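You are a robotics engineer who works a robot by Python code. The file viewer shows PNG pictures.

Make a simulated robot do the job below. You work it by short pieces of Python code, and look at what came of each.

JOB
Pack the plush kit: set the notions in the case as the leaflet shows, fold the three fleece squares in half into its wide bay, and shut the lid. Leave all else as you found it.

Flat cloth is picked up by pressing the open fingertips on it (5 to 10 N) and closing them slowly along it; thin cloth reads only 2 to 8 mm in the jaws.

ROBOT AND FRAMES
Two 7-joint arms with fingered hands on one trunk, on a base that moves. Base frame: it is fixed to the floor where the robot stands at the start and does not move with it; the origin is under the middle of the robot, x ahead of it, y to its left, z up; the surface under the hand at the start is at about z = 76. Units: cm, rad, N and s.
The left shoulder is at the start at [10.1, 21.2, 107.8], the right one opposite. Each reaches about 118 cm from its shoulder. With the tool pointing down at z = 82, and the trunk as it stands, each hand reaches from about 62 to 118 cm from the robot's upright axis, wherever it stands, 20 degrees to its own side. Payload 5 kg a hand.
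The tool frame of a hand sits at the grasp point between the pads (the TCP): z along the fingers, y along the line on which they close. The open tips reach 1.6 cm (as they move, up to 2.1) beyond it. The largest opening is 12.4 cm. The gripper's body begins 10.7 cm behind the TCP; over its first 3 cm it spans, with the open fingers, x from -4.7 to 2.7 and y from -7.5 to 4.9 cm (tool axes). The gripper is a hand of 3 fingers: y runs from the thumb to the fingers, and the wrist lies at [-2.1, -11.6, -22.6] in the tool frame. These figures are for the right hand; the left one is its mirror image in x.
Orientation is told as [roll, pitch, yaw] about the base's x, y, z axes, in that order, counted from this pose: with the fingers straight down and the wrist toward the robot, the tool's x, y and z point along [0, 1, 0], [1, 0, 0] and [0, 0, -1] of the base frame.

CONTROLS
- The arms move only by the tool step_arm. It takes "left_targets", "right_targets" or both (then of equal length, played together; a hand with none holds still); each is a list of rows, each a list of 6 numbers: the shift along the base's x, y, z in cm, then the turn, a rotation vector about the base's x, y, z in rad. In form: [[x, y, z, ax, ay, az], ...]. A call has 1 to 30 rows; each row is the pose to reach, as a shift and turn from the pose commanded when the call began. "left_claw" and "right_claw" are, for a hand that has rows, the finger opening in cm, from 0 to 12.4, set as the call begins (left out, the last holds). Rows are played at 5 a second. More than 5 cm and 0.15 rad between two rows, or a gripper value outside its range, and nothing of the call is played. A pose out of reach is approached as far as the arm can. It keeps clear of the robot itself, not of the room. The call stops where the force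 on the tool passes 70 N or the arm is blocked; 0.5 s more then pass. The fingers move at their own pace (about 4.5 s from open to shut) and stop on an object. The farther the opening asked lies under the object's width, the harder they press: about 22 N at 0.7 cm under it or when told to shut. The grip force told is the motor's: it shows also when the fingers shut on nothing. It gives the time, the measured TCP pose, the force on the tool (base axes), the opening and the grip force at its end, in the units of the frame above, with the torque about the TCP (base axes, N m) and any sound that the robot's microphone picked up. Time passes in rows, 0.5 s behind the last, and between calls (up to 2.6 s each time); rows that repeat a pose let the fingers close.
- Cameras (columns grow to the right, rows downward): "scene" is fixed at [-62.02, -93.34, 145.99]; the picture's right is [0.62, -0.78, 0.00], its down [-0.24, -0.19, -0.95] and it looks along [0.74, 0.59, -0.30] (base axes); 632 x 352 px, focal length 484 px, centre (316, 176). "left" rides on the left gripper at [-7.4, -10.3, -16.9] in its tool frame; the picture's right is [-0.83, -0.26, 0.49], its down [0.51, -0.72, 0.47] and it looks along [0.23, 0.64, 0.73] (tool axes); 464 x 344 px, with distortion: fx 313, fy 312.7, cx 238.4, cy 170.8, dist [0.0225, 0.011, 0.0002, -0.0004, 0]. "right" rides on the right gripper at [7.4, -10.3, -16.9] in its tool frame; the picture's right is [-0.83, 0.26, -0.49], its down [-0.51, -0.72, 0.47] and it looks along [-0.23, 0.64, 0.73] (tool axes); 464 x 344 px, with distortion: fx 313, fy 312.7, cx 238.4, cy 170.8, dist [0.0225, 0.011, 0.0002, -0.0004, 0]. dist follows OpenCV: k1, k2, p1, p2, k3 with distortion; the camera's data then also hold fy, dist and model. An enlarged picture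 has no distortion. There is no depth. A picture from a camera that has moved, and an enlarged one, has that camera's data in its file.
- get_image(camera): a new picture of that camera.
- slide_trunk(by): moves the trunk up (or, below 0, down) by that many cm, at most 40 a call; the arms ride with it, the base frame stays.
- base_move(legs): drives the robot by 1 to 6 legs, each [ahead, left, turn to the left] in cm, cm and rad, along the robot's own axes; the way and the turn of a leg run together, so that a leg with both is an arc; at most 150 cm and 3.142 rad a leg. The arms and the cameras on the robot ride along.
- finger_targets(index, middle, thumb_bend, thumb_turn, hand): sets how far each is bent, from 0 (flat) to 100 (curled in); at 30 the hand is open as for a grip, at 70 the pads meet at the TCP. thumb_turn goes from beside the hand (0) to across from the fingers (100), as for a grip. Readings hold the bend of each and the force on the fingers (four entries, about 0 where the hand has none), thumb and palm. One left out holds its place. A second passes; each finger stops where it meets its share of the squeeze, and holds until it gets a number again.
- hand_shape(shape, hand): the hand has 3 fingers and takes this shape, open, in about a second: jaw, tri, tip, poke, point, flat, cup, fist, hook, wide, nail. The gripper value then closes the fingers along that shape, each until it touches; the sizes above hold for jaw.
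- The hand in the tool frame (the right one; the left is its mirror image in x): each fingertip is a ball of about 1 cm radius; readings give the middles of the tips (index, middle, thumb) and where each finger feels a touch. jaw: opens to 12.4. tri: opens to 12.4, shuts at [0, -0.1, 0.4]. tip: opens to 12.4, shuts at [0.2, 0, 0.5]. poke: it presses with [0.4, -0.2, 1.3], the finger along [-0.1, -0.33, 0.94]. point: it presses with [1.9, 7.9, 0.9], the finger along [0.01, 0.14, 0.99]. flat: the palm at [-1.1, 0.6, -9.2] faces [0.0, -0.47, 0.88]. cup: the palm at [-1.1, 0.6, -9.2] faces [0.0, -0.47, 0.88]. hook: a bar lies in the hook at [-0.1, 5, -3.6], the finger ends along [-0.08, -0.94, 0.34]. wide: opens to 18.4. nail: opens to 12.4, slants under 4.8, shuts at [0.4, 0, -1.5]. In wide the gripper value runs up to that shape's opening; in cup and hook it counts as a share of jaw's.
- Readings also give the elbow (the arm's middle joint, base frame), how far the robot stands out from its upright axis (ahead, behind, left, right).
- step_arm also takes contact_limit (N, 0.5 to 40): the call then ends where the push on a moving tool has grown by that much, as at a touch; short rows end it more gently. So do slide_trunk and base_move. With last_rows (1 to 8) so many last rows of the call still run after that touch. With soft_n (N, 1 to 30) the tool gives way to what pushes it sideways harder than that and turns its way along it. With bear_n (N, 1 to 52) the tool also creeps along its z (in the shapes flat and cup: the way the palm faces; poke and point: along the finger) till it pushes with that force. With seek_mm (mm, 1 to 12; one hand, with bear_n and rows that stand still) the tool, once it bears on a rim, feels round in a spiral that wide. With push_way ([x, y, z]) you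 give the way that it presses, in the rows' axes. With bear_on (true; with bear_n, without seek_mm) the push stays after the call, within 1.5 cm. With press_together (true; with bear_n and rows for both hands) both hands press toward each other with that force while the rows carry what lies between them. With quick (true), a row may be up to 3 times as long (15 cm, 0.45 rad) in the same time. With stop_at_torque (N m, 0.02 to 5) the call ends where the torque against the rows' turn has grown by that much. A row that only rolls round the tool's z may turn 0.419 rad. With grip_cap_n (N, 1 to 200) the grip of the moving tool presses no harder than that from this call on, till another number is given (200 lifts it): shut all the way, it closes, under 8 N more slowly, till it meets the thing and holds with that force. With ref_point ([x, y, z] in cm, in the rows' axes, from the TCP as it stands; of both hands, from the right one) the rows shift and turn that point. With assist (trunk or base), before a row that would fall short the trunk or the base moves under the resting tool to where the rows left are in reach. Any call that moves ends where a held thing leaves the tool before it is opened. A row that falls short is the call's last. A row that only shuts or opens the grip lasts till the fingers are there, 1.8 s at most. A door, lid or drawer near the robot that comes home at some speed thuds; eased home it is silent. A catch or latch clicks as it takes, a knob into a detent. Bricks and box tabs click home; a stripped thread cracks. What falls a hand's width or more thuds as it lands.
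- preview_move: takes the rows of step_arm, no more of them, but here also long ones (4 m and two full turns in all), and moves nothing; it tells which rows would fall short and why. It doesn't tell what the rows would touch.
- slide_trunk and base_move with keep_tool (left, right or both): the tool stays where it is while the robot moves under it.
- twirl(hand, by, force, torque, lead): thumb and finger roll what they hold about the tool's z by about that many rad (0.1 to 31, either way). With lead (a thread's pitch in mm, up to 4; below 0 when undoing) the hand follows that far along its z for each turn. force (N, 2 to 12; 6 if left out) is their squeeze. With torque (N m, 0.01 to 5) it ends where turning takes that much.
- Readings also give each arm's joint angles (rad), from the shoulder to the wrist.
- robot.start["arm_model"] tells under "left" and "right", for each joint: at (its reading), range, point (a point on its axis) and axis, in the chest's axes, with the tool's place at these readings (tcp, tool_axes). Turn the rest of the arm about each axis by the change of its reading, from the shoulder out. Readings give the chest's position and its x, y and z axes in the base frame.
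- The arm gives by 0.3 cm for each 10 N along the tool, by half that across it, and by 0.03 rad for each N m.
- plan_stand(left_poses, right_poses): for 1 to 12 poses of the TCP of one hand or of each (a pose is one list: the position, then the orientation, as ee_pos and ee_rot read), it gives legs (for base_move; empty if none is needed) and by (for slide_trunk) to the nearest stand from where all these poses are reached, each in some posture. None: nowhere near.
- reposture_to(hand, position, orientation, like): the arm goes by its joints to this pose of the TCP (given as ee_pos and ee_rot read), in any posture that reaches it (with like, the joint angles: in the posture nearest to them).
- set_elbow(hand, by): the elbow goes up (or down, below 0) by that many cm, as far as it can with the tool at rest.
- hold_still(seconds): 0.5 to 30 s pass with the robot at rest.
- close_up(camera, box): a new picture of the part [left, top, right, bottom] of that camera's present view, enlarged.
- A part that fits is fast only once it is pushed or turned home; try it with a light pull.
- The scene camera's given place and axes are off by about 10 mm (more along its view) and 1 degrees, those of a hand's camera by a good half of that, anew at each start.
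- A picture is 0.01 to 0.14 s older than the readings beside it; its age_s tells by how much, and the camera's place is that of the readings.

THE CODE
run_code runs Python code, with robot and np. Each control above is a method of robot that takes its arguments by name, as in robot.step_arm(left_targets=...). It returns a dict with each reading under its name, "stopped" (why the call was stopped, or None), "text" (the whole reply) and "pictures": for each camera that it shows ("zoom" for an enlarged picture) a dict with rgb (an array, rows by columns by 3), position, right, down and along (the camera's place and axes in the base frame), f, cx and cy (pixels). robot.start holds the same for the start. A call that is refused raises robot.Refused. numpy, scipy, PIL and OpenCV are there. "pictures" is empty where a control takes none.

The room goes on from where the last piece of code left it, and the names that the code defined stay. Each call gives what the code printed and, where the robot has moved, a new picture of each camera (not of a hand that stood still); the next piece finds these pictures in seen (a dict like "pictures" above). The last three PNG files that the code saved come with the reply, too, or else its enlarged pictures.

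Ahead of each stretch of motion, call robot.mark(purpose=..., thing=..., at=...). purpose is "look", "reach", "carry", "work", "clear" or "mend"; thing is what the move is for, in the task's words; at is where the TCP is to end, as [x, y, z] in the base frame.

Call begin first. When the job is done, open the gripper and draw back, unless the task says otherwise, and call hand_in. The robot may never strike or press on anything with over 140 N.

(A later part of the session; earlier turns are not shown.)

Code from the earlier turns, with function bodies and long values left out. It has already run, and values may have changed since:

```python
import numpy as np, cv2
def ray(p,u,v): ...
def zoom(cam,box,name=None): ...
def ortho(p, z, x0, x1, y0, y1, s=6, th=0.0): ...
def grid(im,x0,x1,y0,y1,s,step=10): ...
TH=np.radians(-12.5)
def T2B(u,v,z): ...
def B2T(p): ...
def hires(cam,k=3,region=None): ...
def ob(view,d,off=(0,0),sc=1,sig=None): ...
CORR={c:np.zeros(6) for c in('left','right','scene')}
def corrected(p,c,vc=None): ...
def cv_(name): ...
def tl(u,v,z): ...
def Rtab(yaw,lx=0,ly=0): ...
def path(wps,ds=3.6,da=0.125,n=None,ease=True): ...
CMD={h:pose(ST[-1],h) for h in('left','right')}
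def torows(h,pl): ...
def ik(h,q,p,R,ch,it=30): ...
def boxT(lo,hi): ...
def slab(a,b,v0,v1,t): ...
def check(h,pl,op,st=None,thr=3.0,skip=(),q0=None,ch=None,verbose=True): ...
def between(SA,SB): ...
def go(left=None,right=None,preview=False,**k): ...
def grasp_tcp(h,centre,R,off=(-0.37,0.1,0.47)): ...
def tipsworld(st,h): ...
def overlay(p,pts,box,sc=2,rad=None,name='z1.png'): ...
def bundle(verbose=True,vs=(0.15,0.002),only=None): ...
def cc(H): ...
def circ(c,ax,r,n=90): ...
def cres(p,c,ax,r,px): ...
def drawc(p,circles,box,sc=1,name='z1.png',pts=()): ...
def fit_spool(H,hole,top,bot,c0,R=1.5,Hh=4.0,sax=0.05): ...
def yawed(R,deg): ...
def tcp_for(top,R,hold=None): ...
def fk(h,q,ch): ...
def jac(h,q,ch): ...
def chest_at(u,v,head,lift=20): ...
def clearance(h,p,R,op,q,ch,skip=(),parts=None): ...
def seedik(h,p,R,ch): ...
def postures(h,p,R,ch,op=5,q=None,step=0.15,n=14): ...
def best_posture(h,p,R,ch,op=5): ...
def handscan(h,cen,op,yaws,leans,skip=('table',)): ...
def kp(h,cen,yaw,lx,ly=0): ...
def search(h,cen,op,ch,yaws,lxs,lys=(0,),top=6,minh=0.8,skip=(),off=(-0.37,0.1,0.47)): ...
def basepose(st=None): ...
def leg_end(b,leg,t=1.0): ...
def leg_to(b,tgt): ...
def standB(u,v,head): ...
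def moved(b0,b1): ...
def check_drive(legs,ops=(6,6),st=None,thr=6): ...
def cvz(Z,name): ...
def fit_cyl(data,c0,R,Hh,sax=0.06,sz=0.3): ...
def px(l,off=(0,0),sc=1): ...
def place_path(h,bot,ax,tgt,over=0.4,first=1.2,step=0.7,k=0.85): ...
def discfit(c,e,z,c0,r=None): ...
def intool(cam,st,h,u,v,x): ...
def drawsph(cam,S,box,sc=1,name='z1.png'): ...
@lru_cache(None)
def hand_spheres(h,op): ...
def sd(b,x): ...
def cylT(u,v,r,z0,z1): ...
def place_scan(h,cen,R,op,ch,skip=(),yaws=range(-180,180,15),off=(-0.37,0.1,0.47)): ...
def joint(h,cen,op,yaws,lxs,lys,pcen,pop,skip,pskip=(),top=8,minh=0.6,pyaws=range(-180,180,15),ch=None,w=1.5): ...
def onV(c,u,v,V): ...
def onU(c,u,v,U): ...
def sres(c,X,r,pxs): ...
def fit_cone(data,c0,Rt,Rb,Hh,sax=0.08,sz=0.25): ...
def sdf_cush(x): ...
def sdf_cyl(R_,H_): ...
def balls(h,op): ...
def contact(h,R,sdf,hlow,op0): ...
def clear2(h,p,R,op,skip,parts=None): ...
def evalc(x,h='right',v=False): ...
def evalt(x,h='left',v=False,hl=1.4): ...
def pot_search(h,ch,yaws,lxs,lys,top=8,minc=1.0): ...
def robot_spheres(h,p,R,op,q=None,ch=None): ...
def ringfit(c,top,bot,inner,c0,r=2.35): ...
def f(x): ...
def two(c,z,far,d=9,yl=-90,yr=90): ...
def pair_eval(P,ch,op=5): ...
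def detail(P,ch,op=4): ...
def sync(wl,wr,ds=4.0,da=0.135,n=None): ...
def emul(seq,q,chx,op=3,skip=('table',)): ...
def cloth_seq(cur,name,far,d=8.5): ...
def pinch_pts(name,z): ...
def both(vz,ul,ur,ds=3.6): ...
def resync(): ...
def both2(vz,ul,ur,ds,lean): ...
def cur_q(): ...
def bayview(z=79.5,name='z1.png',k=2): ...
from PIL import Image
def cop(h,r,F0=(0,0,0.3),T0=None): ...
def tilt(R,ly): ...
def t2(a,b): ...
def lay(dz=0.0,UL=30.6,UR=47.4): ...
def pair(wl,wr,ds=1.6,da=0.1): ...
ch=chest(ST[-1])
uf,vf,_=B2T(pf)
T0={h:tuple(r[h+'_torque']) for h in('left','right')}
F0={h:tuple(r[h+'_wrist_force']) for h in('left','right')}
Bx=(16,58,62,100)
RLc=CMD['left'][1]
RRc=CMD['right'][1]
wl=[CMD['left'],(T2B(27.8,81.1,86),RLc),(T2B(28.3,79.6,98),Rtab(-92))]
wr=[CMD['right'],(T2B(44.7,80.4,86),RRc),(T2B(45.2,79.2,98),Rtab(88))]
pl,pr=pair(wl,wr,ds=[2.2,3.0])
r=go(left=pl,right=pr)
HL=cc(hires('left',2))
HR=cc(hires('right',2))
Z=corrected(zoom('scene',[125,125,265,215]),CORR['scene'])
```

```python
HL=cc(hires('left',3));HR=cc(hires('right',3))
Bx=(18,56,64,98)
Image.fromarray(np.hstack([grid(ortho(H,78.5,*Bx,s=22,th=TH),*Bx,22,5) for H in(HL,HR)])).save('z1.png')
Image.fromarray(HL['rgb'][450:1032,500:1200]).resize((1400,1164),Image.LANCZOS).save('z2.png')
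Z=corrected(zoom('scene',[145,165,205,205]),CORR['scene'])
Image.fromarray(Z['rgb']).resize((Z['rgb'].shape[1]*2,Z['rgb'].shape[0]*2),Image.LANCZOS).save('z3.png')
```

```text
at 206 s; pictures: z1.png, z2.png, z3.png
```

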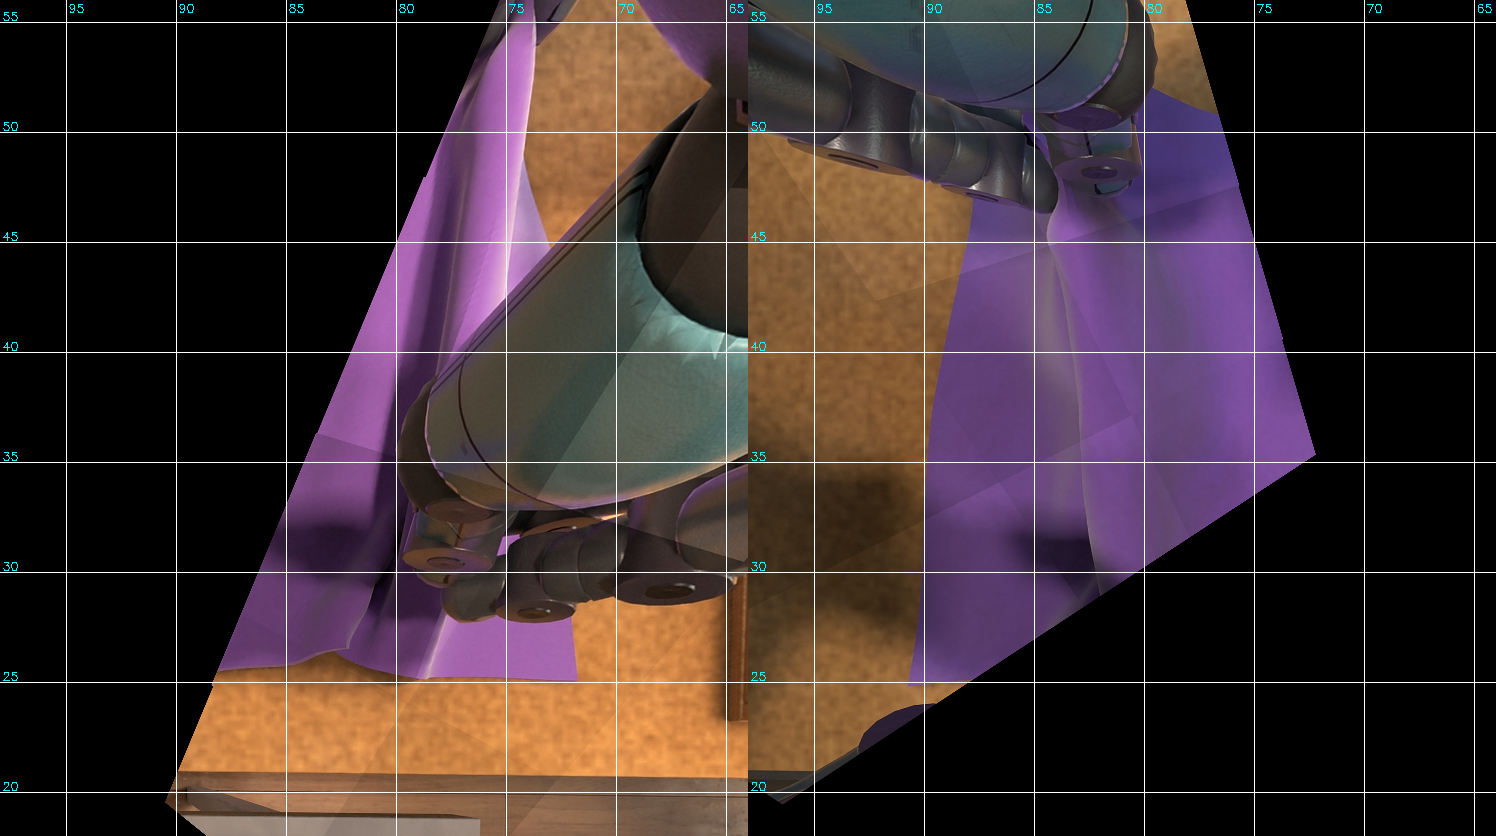

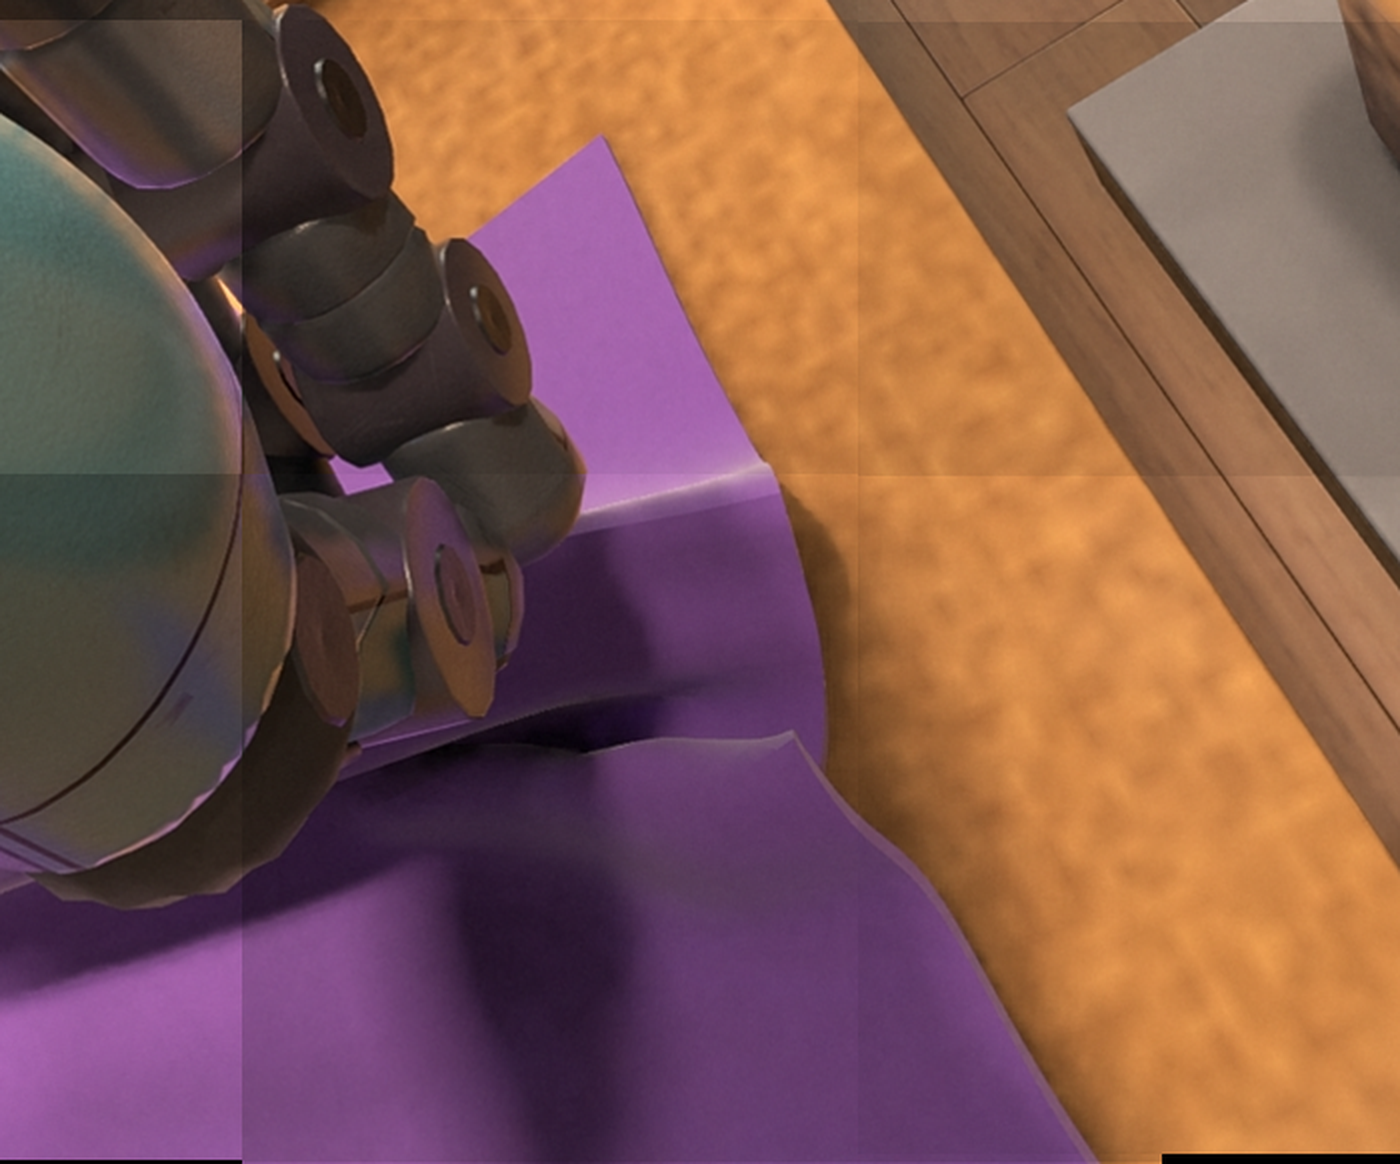

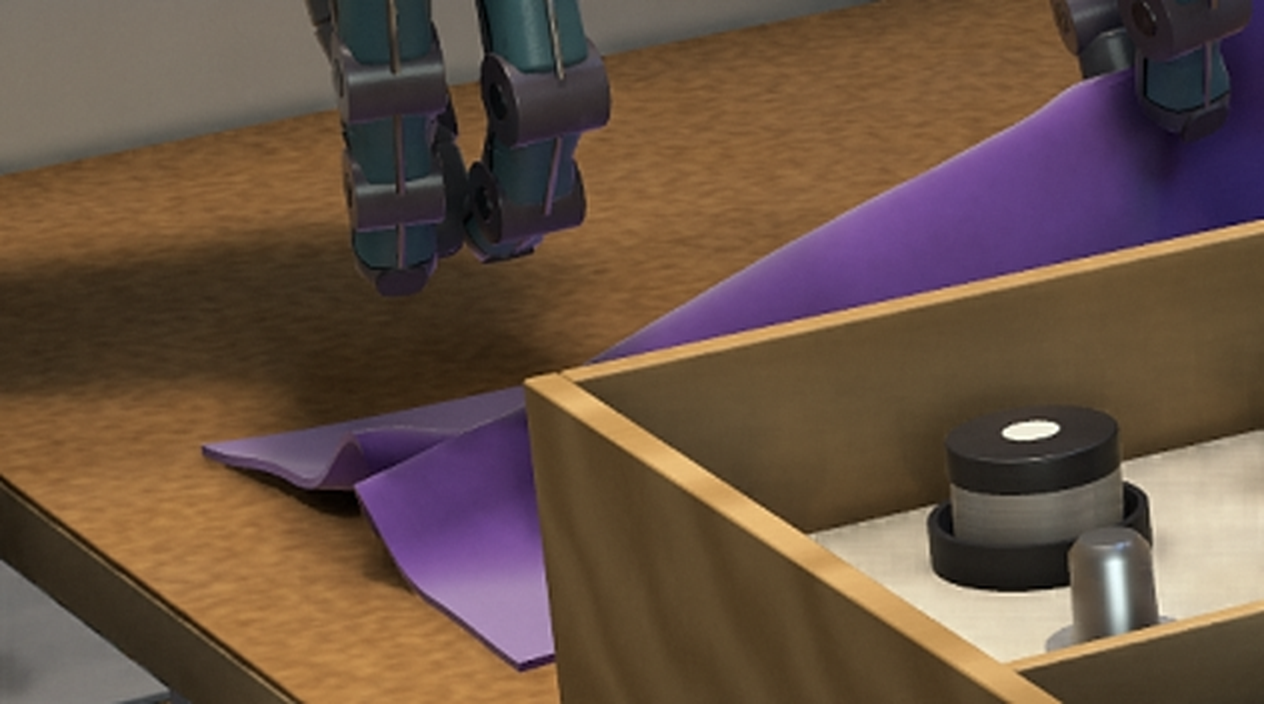

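```python
robot.mark(purpose='mend',thing='purple fleece square: smooth the slipped end and pinch it again',at=[float(x) for x in T2B(29.0,81.2,79.8)])
RL=Rtab(-93,0,0.1)
wl=[CMD['left'],(T2B(28.6,81.25,85.2),RL),(T2B(29.0,81.2,82.8),RL)]
wr=[CMD['right'],(T2B(44.9,80.4,83.5),RRc),(T2B(44.8,80.4,81.6),RRc)]
pl,pr=pair(wl,wr,ds=[0.55,0.7])
print(len(pl))
r=go(left=pl,right=pr,left_claw=7.0)
HL=cc(hires('left',3));HR=cc(hires('right',3))
Image.fromarray(np.hstack([grid(ortho(H,78.5,*Bx,s=22,th=TH),*Bx,22,5) for H in(HL,HR)])).save('z1.png')
Z=corrected(zoom('scene',[145,165,205,205]),CORR['scene'])
Image.fromarray(Z['rgb']).resize((Z['rgb'].shape[1]*2,Z['rgb'].shape[0]*2),Image.LANCZOS).save('z3.png')
```

```text
10
left T [29.02 81.22 82.84] err [0.02 0.02 0.04] rot err [0.08 0.11 0.08]
right T [44.8  80.44 81.61] err [0.   0.04 0.01] rot err [-0.01 -0.11 -0.06]
t 208.7 stopped: None
left pos [45.91, 73.01, 82.84] rot [-0.002, 0.003, -1.84] F [0.0, 0.0, -0.2] T [-0.01, 0.0, 0.0] open 6.96 grip 0.0 ff [0.0, 0.0, 0.1, 0.0, 0.0, 0.0]
   q [1.391, 1.506, -1.436, 1.801, 2.138, -1.096, -1.67] elbow [14.27, 99.31, 124.51] tips [[-0.79, 4.44, 0.54], [1.6, 4.51, 0.5], [0.06, -4.62, 0.25]] bend [48.0, 47.0, 48.0, 100.0]
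right pos [61.15, 68.84, 81.61] rot [0.0, 0.0, 1.306] F [-0.1, 0.0, 0.1] T [0.0, -0.04, -0.01] open 0.18 grip 20.5 ff [0.1, 0.0, 0.0, 0.0, 0.1, 0.0]
   q [1.546, -0.248, -1.487, 1.007, 1.285, -0.876, -0.29] elbow [36.79, 19.8, 108.8] tips [[0.38, 0.45, 0.52], [-1.56, 0.69, 0.22], [-0.37, -1.54, 0.33]] bend [69.0, 71.0, 66.0, 100.0]
["left joints allow a turn about the tool's z of: [1.92, -1.047]", "right joints allow a turn about the tool's z of: [1.222, -0.524]"]
at 209 s; pictures: scene, right, left, z1.png, z3.png
```

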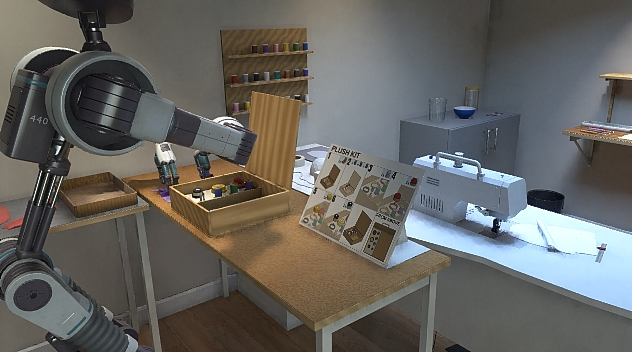

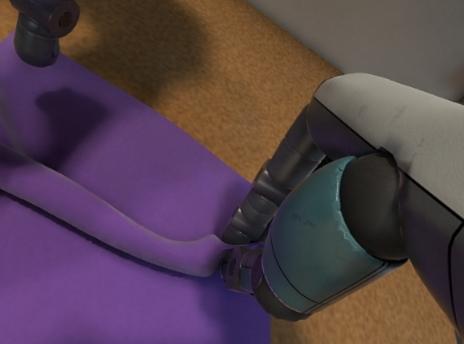

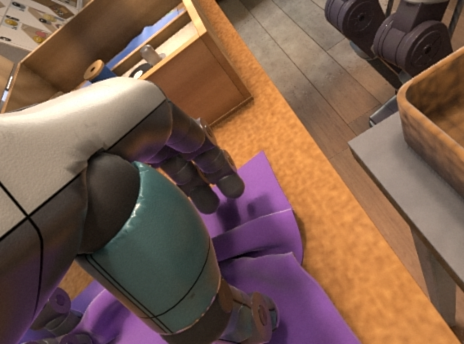

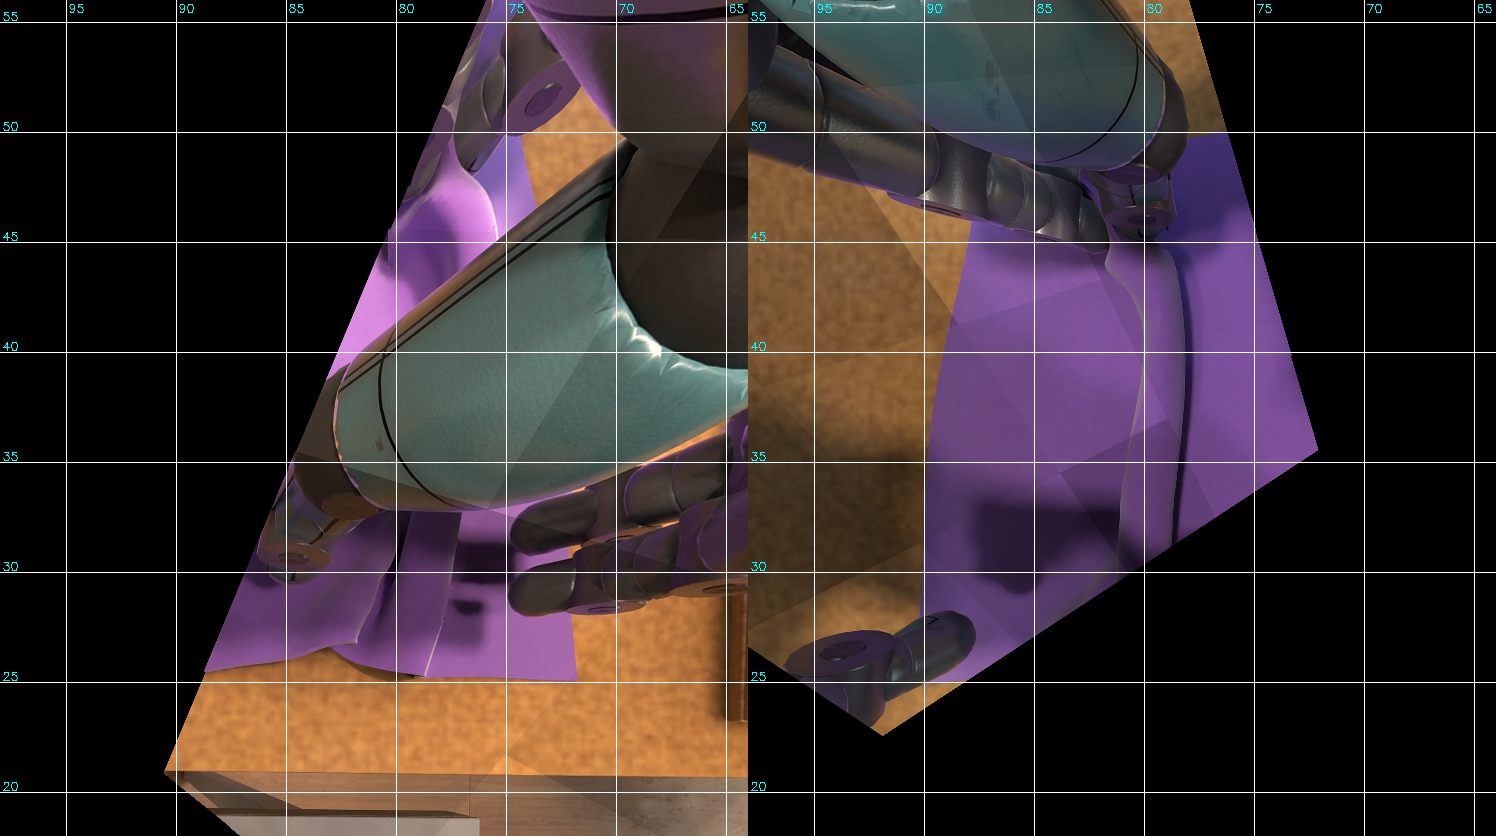

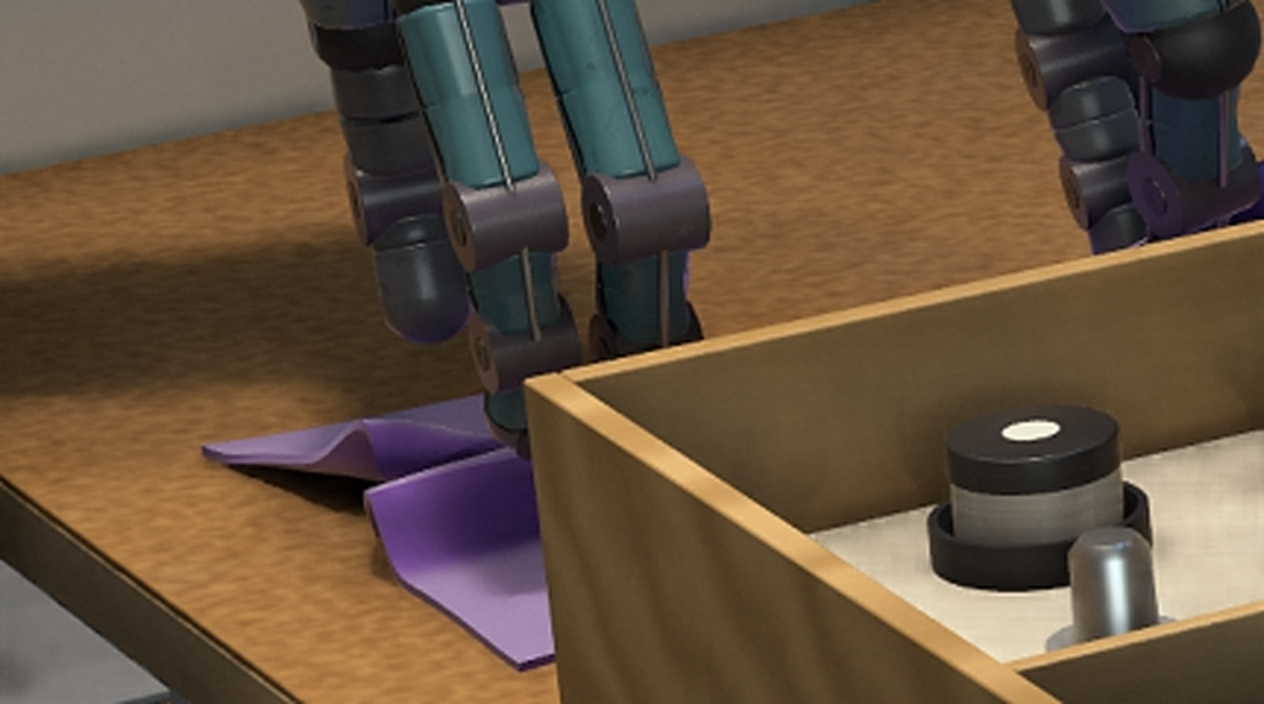

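```python
wl=[CMD['left'],(T2B(29.3,81.2,80.5),RL)]
wr=[CMD['right'],(T2B(45.9,80.4,81.8),RRc)]
pl,pr=pair(wl,wr,ds=1.2)
r=go(left=pl,right=pr)
T0={h:tuple(r[h+'_torque']) for h in('left','right')};F0={h:tuple(r[h+'_wrist_force']) for h in('left','right')}
r=go(left=[CMD['left']]*5,bear_n=6)
print(cop('left',r,F0=F0['left'],T0=T0['left']))
r=go(left=[CMD['left']]*10,bear_n=6,left_claw=12.4)
HL=cc(hires('left',3));HR=cc(hires('right',3))
Image.fromarray(np.hstack([grid(ortho(H,78.5,*Bx,s=22,th=TH),*Bx,22,5) for H in(HL,HR)])).save('z1.png')
Z=corrected(zoom('scene',[140,165,200,205]),CORR['scene'])
Image.fromarray(Z['rgb']).resize((Z['rgb'].shape[1]*2,Z['rgb'].shape[0]*2),Image.LANCZOS).save('z3.png')
```

```text
left T [29.34 81.24 80.53] err [0.04 0.04 0.03] rot err [0.08 0.11 0.08]
right T [45.9  80.36 81.83] err [-0.   -0.04  0.03] rot err [-0.   -0.06 -0.  ]
t 209.7 stopped: None
left pos [46.23, 72.96, 80.53] rot [-0.002, 0.003, -1.84] F [0.0, -0.2, -0.1] T [0.02, 0.0, -0.01] open 6.96 grip 0.1 ff [0.0, 0.0, 0.0, 0.0, 0.1, 0.0]
   q [1.363, 1.478, -1.443, 1.77, 2.136, -1.07, -1.695] elbow [15.21, 99.0, 123.5] tips [[-0.79, 4.44, 0.54], [1.6, 4.51, 0.5], [0.06, -4.62, 0.25]] bend [48.0, 47.0, 48.0, 100.0]
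right pos [62.2, 68.52, 81.83] rot [0.001, 0.0, 1.307] F [-0.3, 0.1, -0.1] T [0.0, -0.05, -0.03] open 0.18 grip 20.6 ff [0.1, 0.0, 0.0, 0.1, 0.0, 0.1]
   q [1.548, -0.255, -1.473, 0.976, 1.302, -0.881, -0.325] elbow [36.82, 20.09, 109.01] tips [[0.38, 0.45, 0.52], [-1.56, 0.69, 0.22], [-0.37, -1.54, 0.33]] bend [69.0, 71.0, 66.0, 100.0]
["left joints allow a turn about the tool's z of: [1.92, -0.873]", "right joints allow a turn about the tool's z of: [1.222, -0.524]"]
left T [29.29 81.14 79.82] err [-0.01 -0.06 -0.68] rot err [-0.1   0.01  0.08]
t 210.9 stopped: None
left pos [46.16, 72.88, 79.82] rot [0.0, 0.0, -1.84] F [0.1, 0.3, 4.9] T [-0.06, -0.05, 0.0] open 6.96 grip 0.1 ff [0.0, 0.1, 0.0, 0.1, 0.0, 0.0]
   q [1.353, 1.471, -1.447, 1.761, 2.14, -1.059, -1.707] elbow [15.41, 98.9, 123.32] tips [[-0.79, 4.44, 0.54], [1.6, 4.51, 0.5], [-0.02, -4.69, 0.36]] bend [48.0, 48.0, 48.0, 100.0]
["left joints allow a turn about the tool's z of: [1.745, -0.873]"]
(array([1.4, 1.3]), array([0.1, 0.5, 5. ]))
left T [29.28 81.13 79.71] err [-0.01 -0.01 -0.11] rot err [-0.4   0.02 -0.06]
t 218.2 stopped: None
left pos [46.15, 72.87, 79.71] rot [0.0, -0.007, -1.841] F [-0.4, 0.7, 6.5] T [-0.26, -0.01, -0.02] open 11.26 grip 0.0 ff [0.0, 0.0, 0.1, 0.0, 0.1, 0.0]
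   q [1.346, 1.47, -1.442, 1.754, 2.15, -1.061, -1.717] elbow [15.5, 98.9, 123.2] tips [[-0.91, 7.14, 0.31], [1.61, 7.02, 0.53], [-0.14, -6.66, 0.3]] bend [31.0, 30.0, 36.0, 97.0]
["left joints allow a turn about the tool's z of: [1.745, -0.873]"]
at 222 s; pictures: scene, right, left, z1.png, z3.png
```

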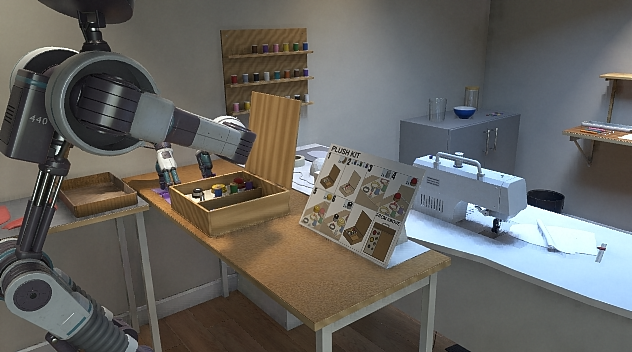

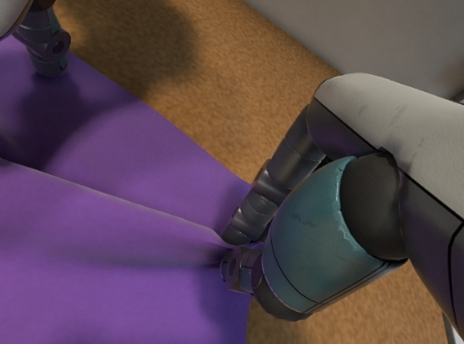

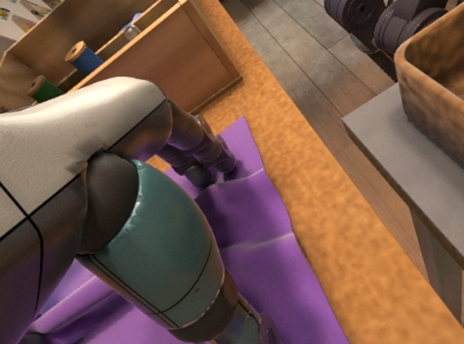

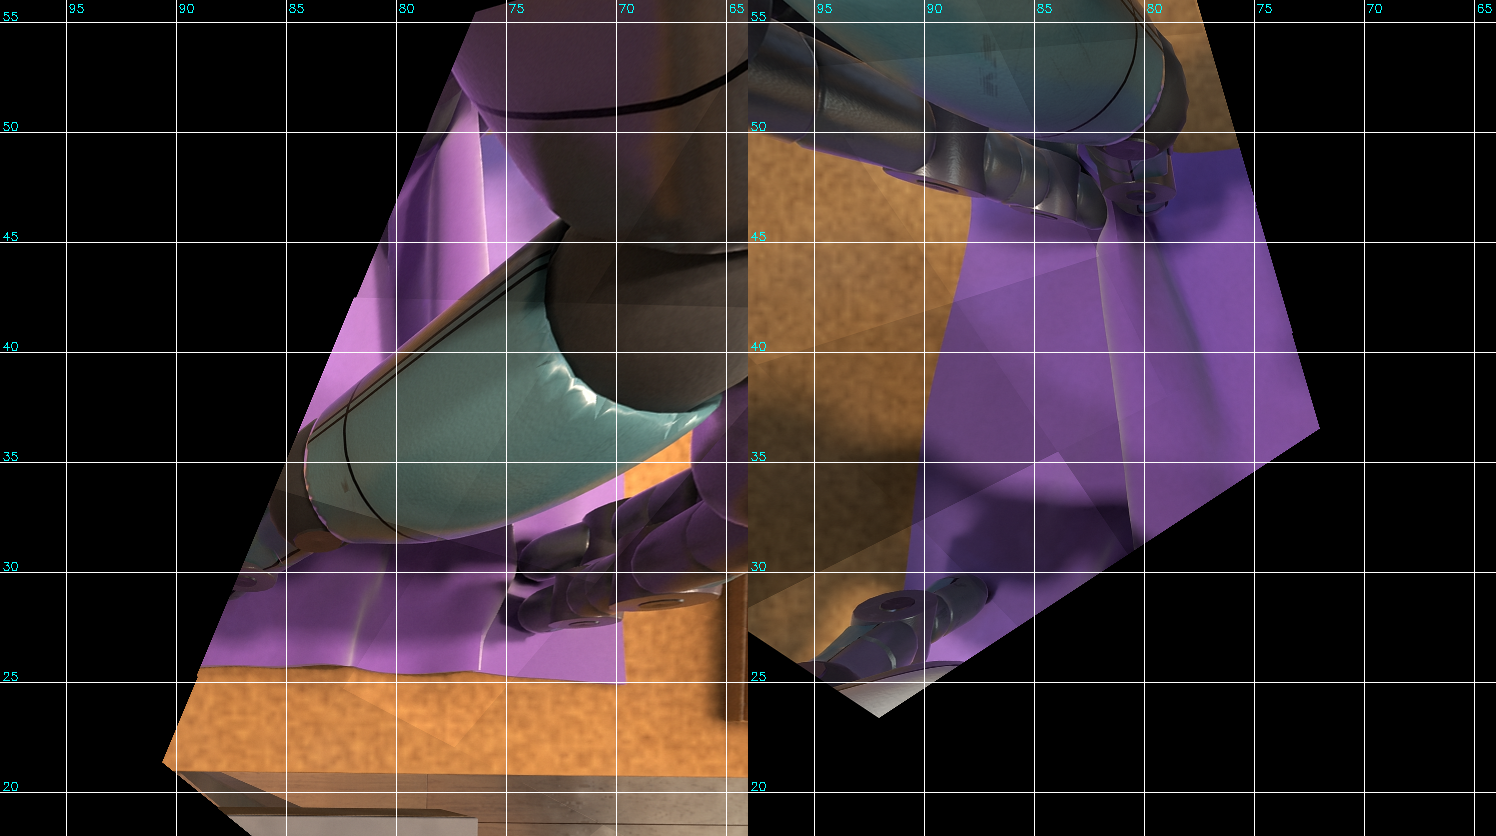

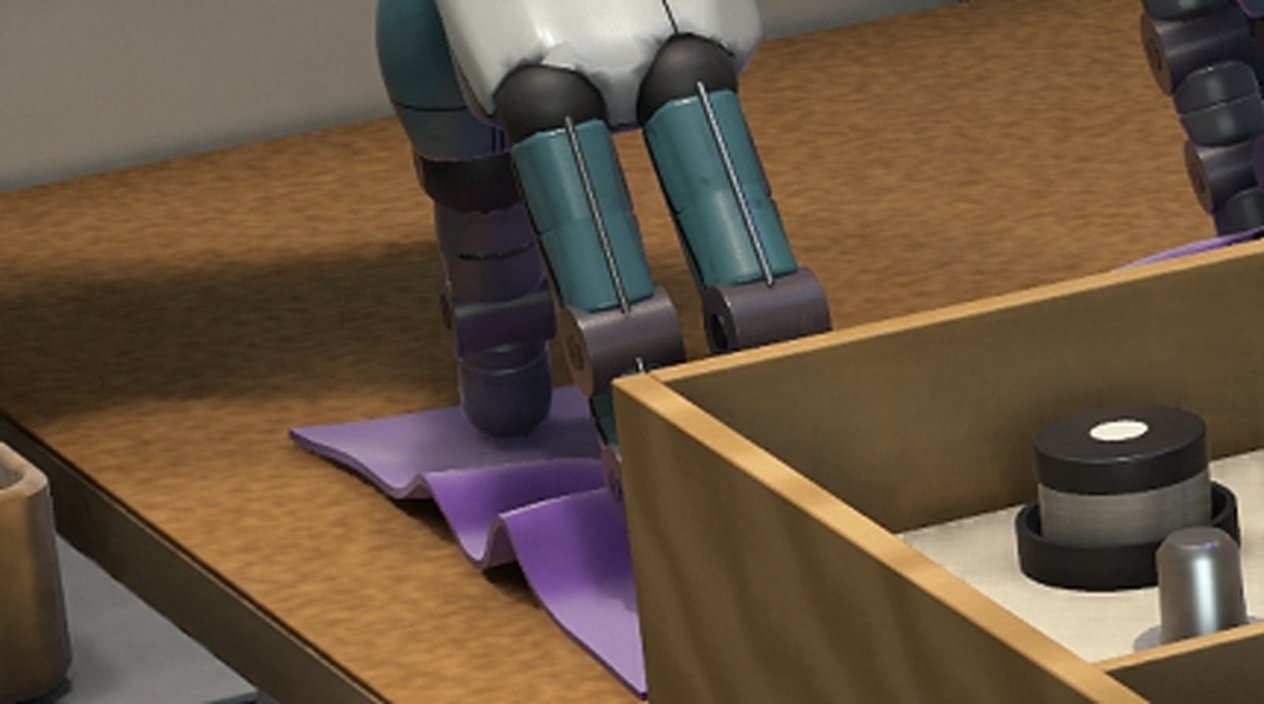

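```python
pts=[(290,432),(315,442),(340,455),(358,468),(375,482),(398,495),(415,483),(428,472),(437,488),(445,505),(465,548),(480,567),(490,550),(500,520),(515,545),(540,600),(590,650),(643,697)]
# near edge as seen by the left camera, in its ortho picture at z=78.5 (V,U)
eV=np.array([69.6,72,74,76.3,78,79.5,82,83.5,85,89,93]);eU=np.array([24.85,25.05,25.2,25.5,25.4,25.35,25.75,25.8,25.7,25.7,25.7])
oL=np.array(HL['position']);prof=[]
for u,v in pts:
    o,d=ray(Z,u/2,v/2);best=None
    for z in np.arange(77.5,82,0.02):
        X=o+d*(z-o[2])/d[2];G=B2T(oL+(X-oL)*(78.5-oL[2])/(X[2]-oL[2]))
        e=abs(G[0]-np.interp(G[1],eV,eU))
        if best is None or e<best[0]: best=(e,B2T(X))
    prof.append(best[1])
prof=np.array(prof);s=np.concatenate([[0],np.cumsum(np.linalg.norm(np.diff(prof,axis=0),axis=1))])
for a,b in zip(prof,s): print(a,round(b,1))
Image.fromarray(np.hstack([HL['rgb'][300:1032,400:1200],HR['rgb'][0:732,0:800]])).save('z2.png')
```

```text
[25.8  92.86 77.92] 0.0
[25.77 91.08 78.14] 1.8
[25.73 89.32 78.28] 3.6
[25.74 88.22 78.24] 4.7
[25.77 87.24 78.14] 5.6
[25.75 85.74 78.22] 7.2
[25.69 84.3  78.92] 8.8
[25.58 83.03 79.56] 10.2
[25.62 82.7  79.24] 10.6
[25.7  82.54 78.84] 11.1
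[25.88 82.06 77.86] 12.2
[25.83 81.11 77.66] 13.2
[25.34 78.94 78.8 ] 15.7
[25.25 77.81 79.86] 17.2
[25.35 77.33 79.36] 17.9
[25.53 76.66 78.16] 19.3
[25.25 73.17 78.  ] 22.8
[24.96 69.51 78.  ] 26.5
at 222 s; pictures: z2.png
```

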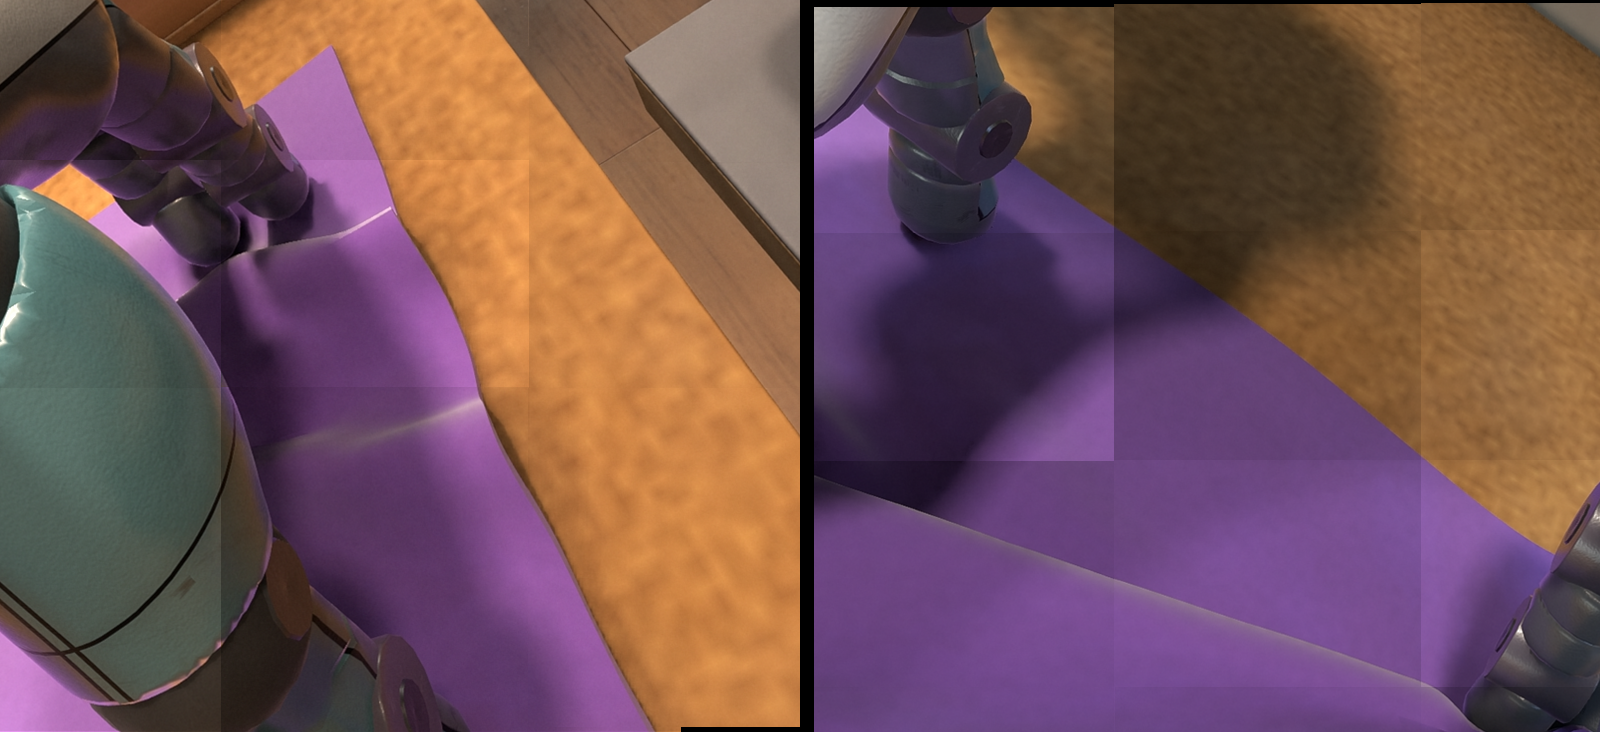

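```python
p0=B2T(CMD['left'][0])
pl=[(T2B(29.3,81.1,81.2),RL),(T2B(29.4,81.0,82.6),RL)]+[(T2B(29.4+0.4*t,81.0-1.0*t,82.8+0.3*np.sin(np.pi*t)),RL) for t in np.linspace(0.1,1,8)]
r=go(left=pl,left_claw=5.8)
resync()
HL=cc(hires('left',3));HR=cc(hires('right',3))
Image.fromarray(np.hstack([grid(ortho(H,78.3,*Bx,s=22,th=TH),*Bx,22,5) for H in(HL,HR)])).save('z1.png')
Z=corrected(zoom('scene',[140,165,200,205]),CORR['scene'])
Image.fromarray(Z['rgb']).resize((Z['rgb'].shape[1]*2,Z['rgb'].shape[0]*2),Image.LANCZOS).save('z3.png')
print(B2T(HL['position']),B2T(HR['position']))
```

```text
left T [29.8  80.07 82.5 ] err [-0.    0.07 -0.3 ] rot err [ 0.46 -0.25  0.07]
t 226.4 stopped: None
left pos [46.42, 71.72, 82.5] rot [0.004, 0.01, -1.84] F [0.1, -0.1, -0.1] T [0.02, 0.01, -0.01] open 5.72 grip 0.1 ff [0.1, 0.1, 0.0, 0.0, 0.0, 0.0]
   q [1.365, 1.485, -1.405, 1.81, 2.112, -1.08, -1.639] elbow [15.0, 99.1, 123.9] tips [[-0.84, 3.92, 0.51], [1.48, 3.89, 0.5], [-0.03, -3.81, 0.3]] bend [51.0, 51.0, 52.0, 100.0]
["left joints allow a turn about the tool's z of: [1.745, -0.873]"]
[22.85 90.25 99.73] [38.25 71.07 98.64]
at 226 s; pictures: scene, left, z1.png, z3.png
```

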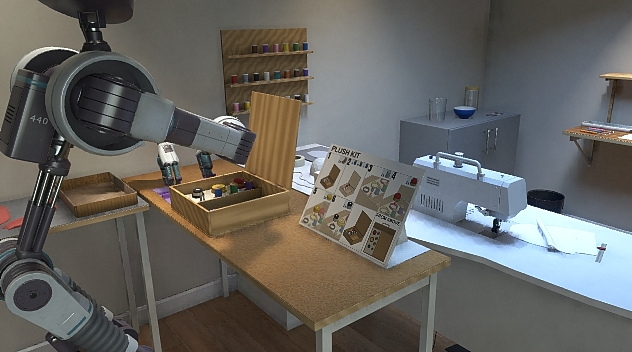

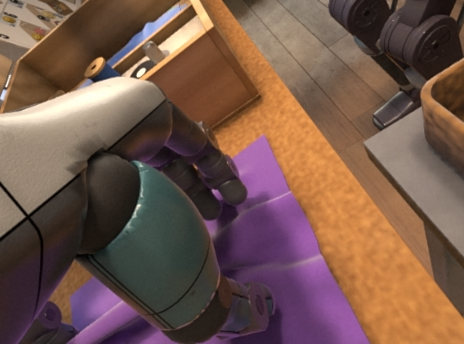

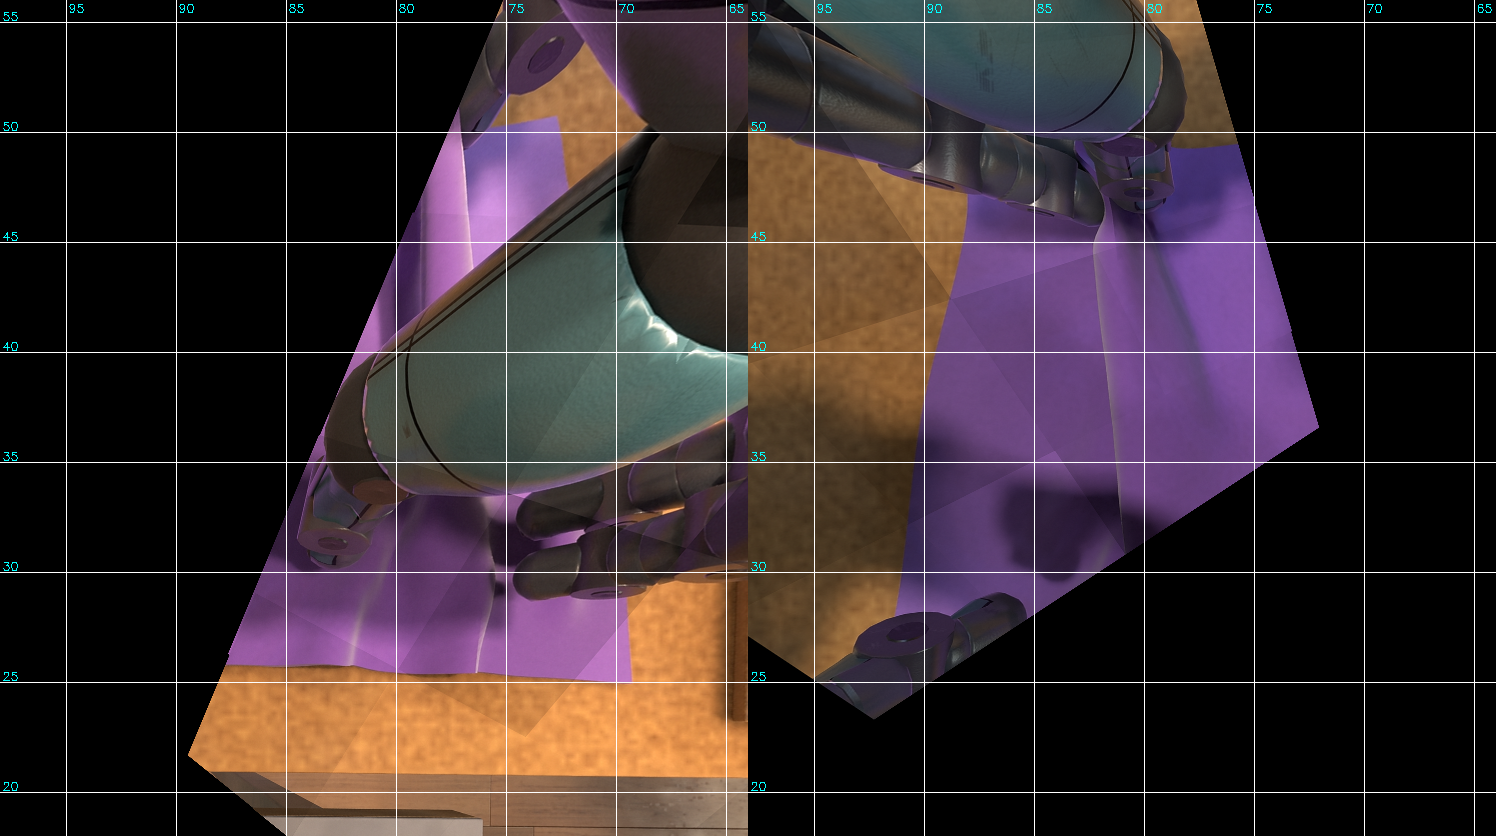

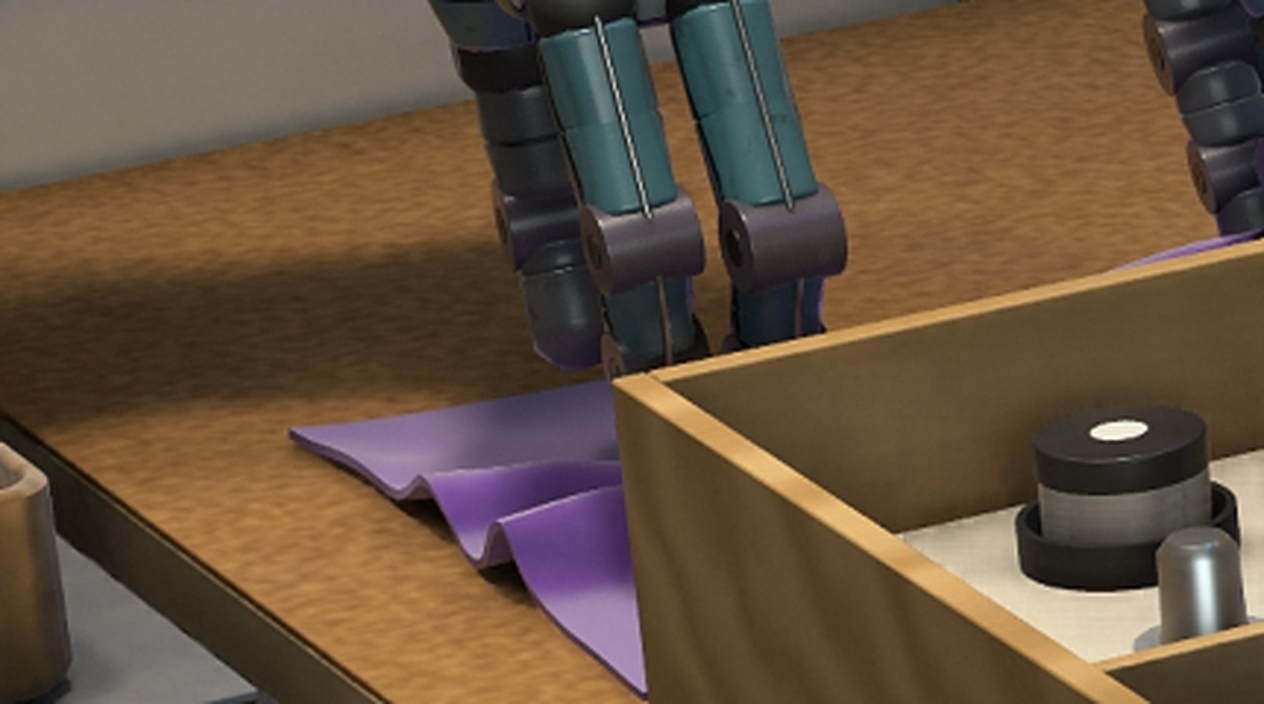

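```python
RLp=Rtab(-93,0,0.0)
r=go(left=[(T2B(29.7,80.05,81.4),RLp),(T2B(29.6,80.05,80.5),RLp)])
T0['left']=tuple(r['left_torque']);F0['left']=tuple(r['left_wrist_force'])
r=go(left=[CMD['left']]*5,bear_n=7)
print(cop('left',r,F0=F0['left'],T0=T0['left']))
HL=cc(hires('left',3));HR=cc(hires('right',3))
Image.fromarray(np.hstack([grid(ortho(H,78.3,*Bx,s=22,th=TH),*Bx,22,5) for H in(HL,HR)])).save('z1.png')
Z=corrected(zoom('scene',[140,165,200,205]),CORR['scene'])
Image.fromarray(Z['rgb']).resize((Z['rgb'].shape[1]*2,Z['rgb'].shape[0]*2),Image.LANCZOS).save('z3.png')
```

```text
left T [29.56 80.04 80.54] err [-0.04 -0.01  0.04] rot err [ 0.12  0.17 -0.04]
t 227.3 stopped: None
left pos [46.18, 71.75, 80.54] rot [-0.003, 0.002, -1.842] F [-0.1, -0.1, -0.1] T [0.02, -0.01, 0.0] open 5.72 grip 0.0 ff [0.0, 0.1, 0.0, 0.0, 0.0, 0.1]
   q [1.339, 1.468, -1.414, 1.784, 2.121, -1.065, -1.669] elbow [15.5, 98.79, 123.2] tips [[-0.84, 3.92, 0.51], [1.48, 3.89, 0.5], [-0.03, -3.81, 0.3]] bend [51.0, 51.0, 52.0, 100.0]
["left joints allow a turn about the tool's z of: [1.745, -0.873]"]
left T [29.58 80.03 79.81] err [-0.02 -0.02 -0.69] rot err [0.12 0.05 0.08]
t 228.5 stopped: None
left pos [46.2, 71.73, 79.81] rot [-0.001, 0.002, -1.84] F [-0.5, 0.3, 6.4] T [-0.05, -0.01, -0.02] open 5.76 grip 0.0 ff [0.0, 0.1, 0.1, 0.1, 0.1, 0.1]
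   q [1.328, 1.459, -1.415, 1.773, 2.122, -1.054, -1.679] elbow [15.8, 98.7, 122.9] tips [[-0.84, 3.92, 0.51], [1.48, 3.89, 0.5], [0.02, -3.99, 0.31]] bend [51.0, 51.0, 52.0, 100.0]
["left joints allow a turn about the tool's z of: [1.745, -0.873]"]
(array([0.3, 1. ]), array([-0.4,  0.4,  6.5]))
at 229 s; pictures: scene, left, z1.png, z3.png
```

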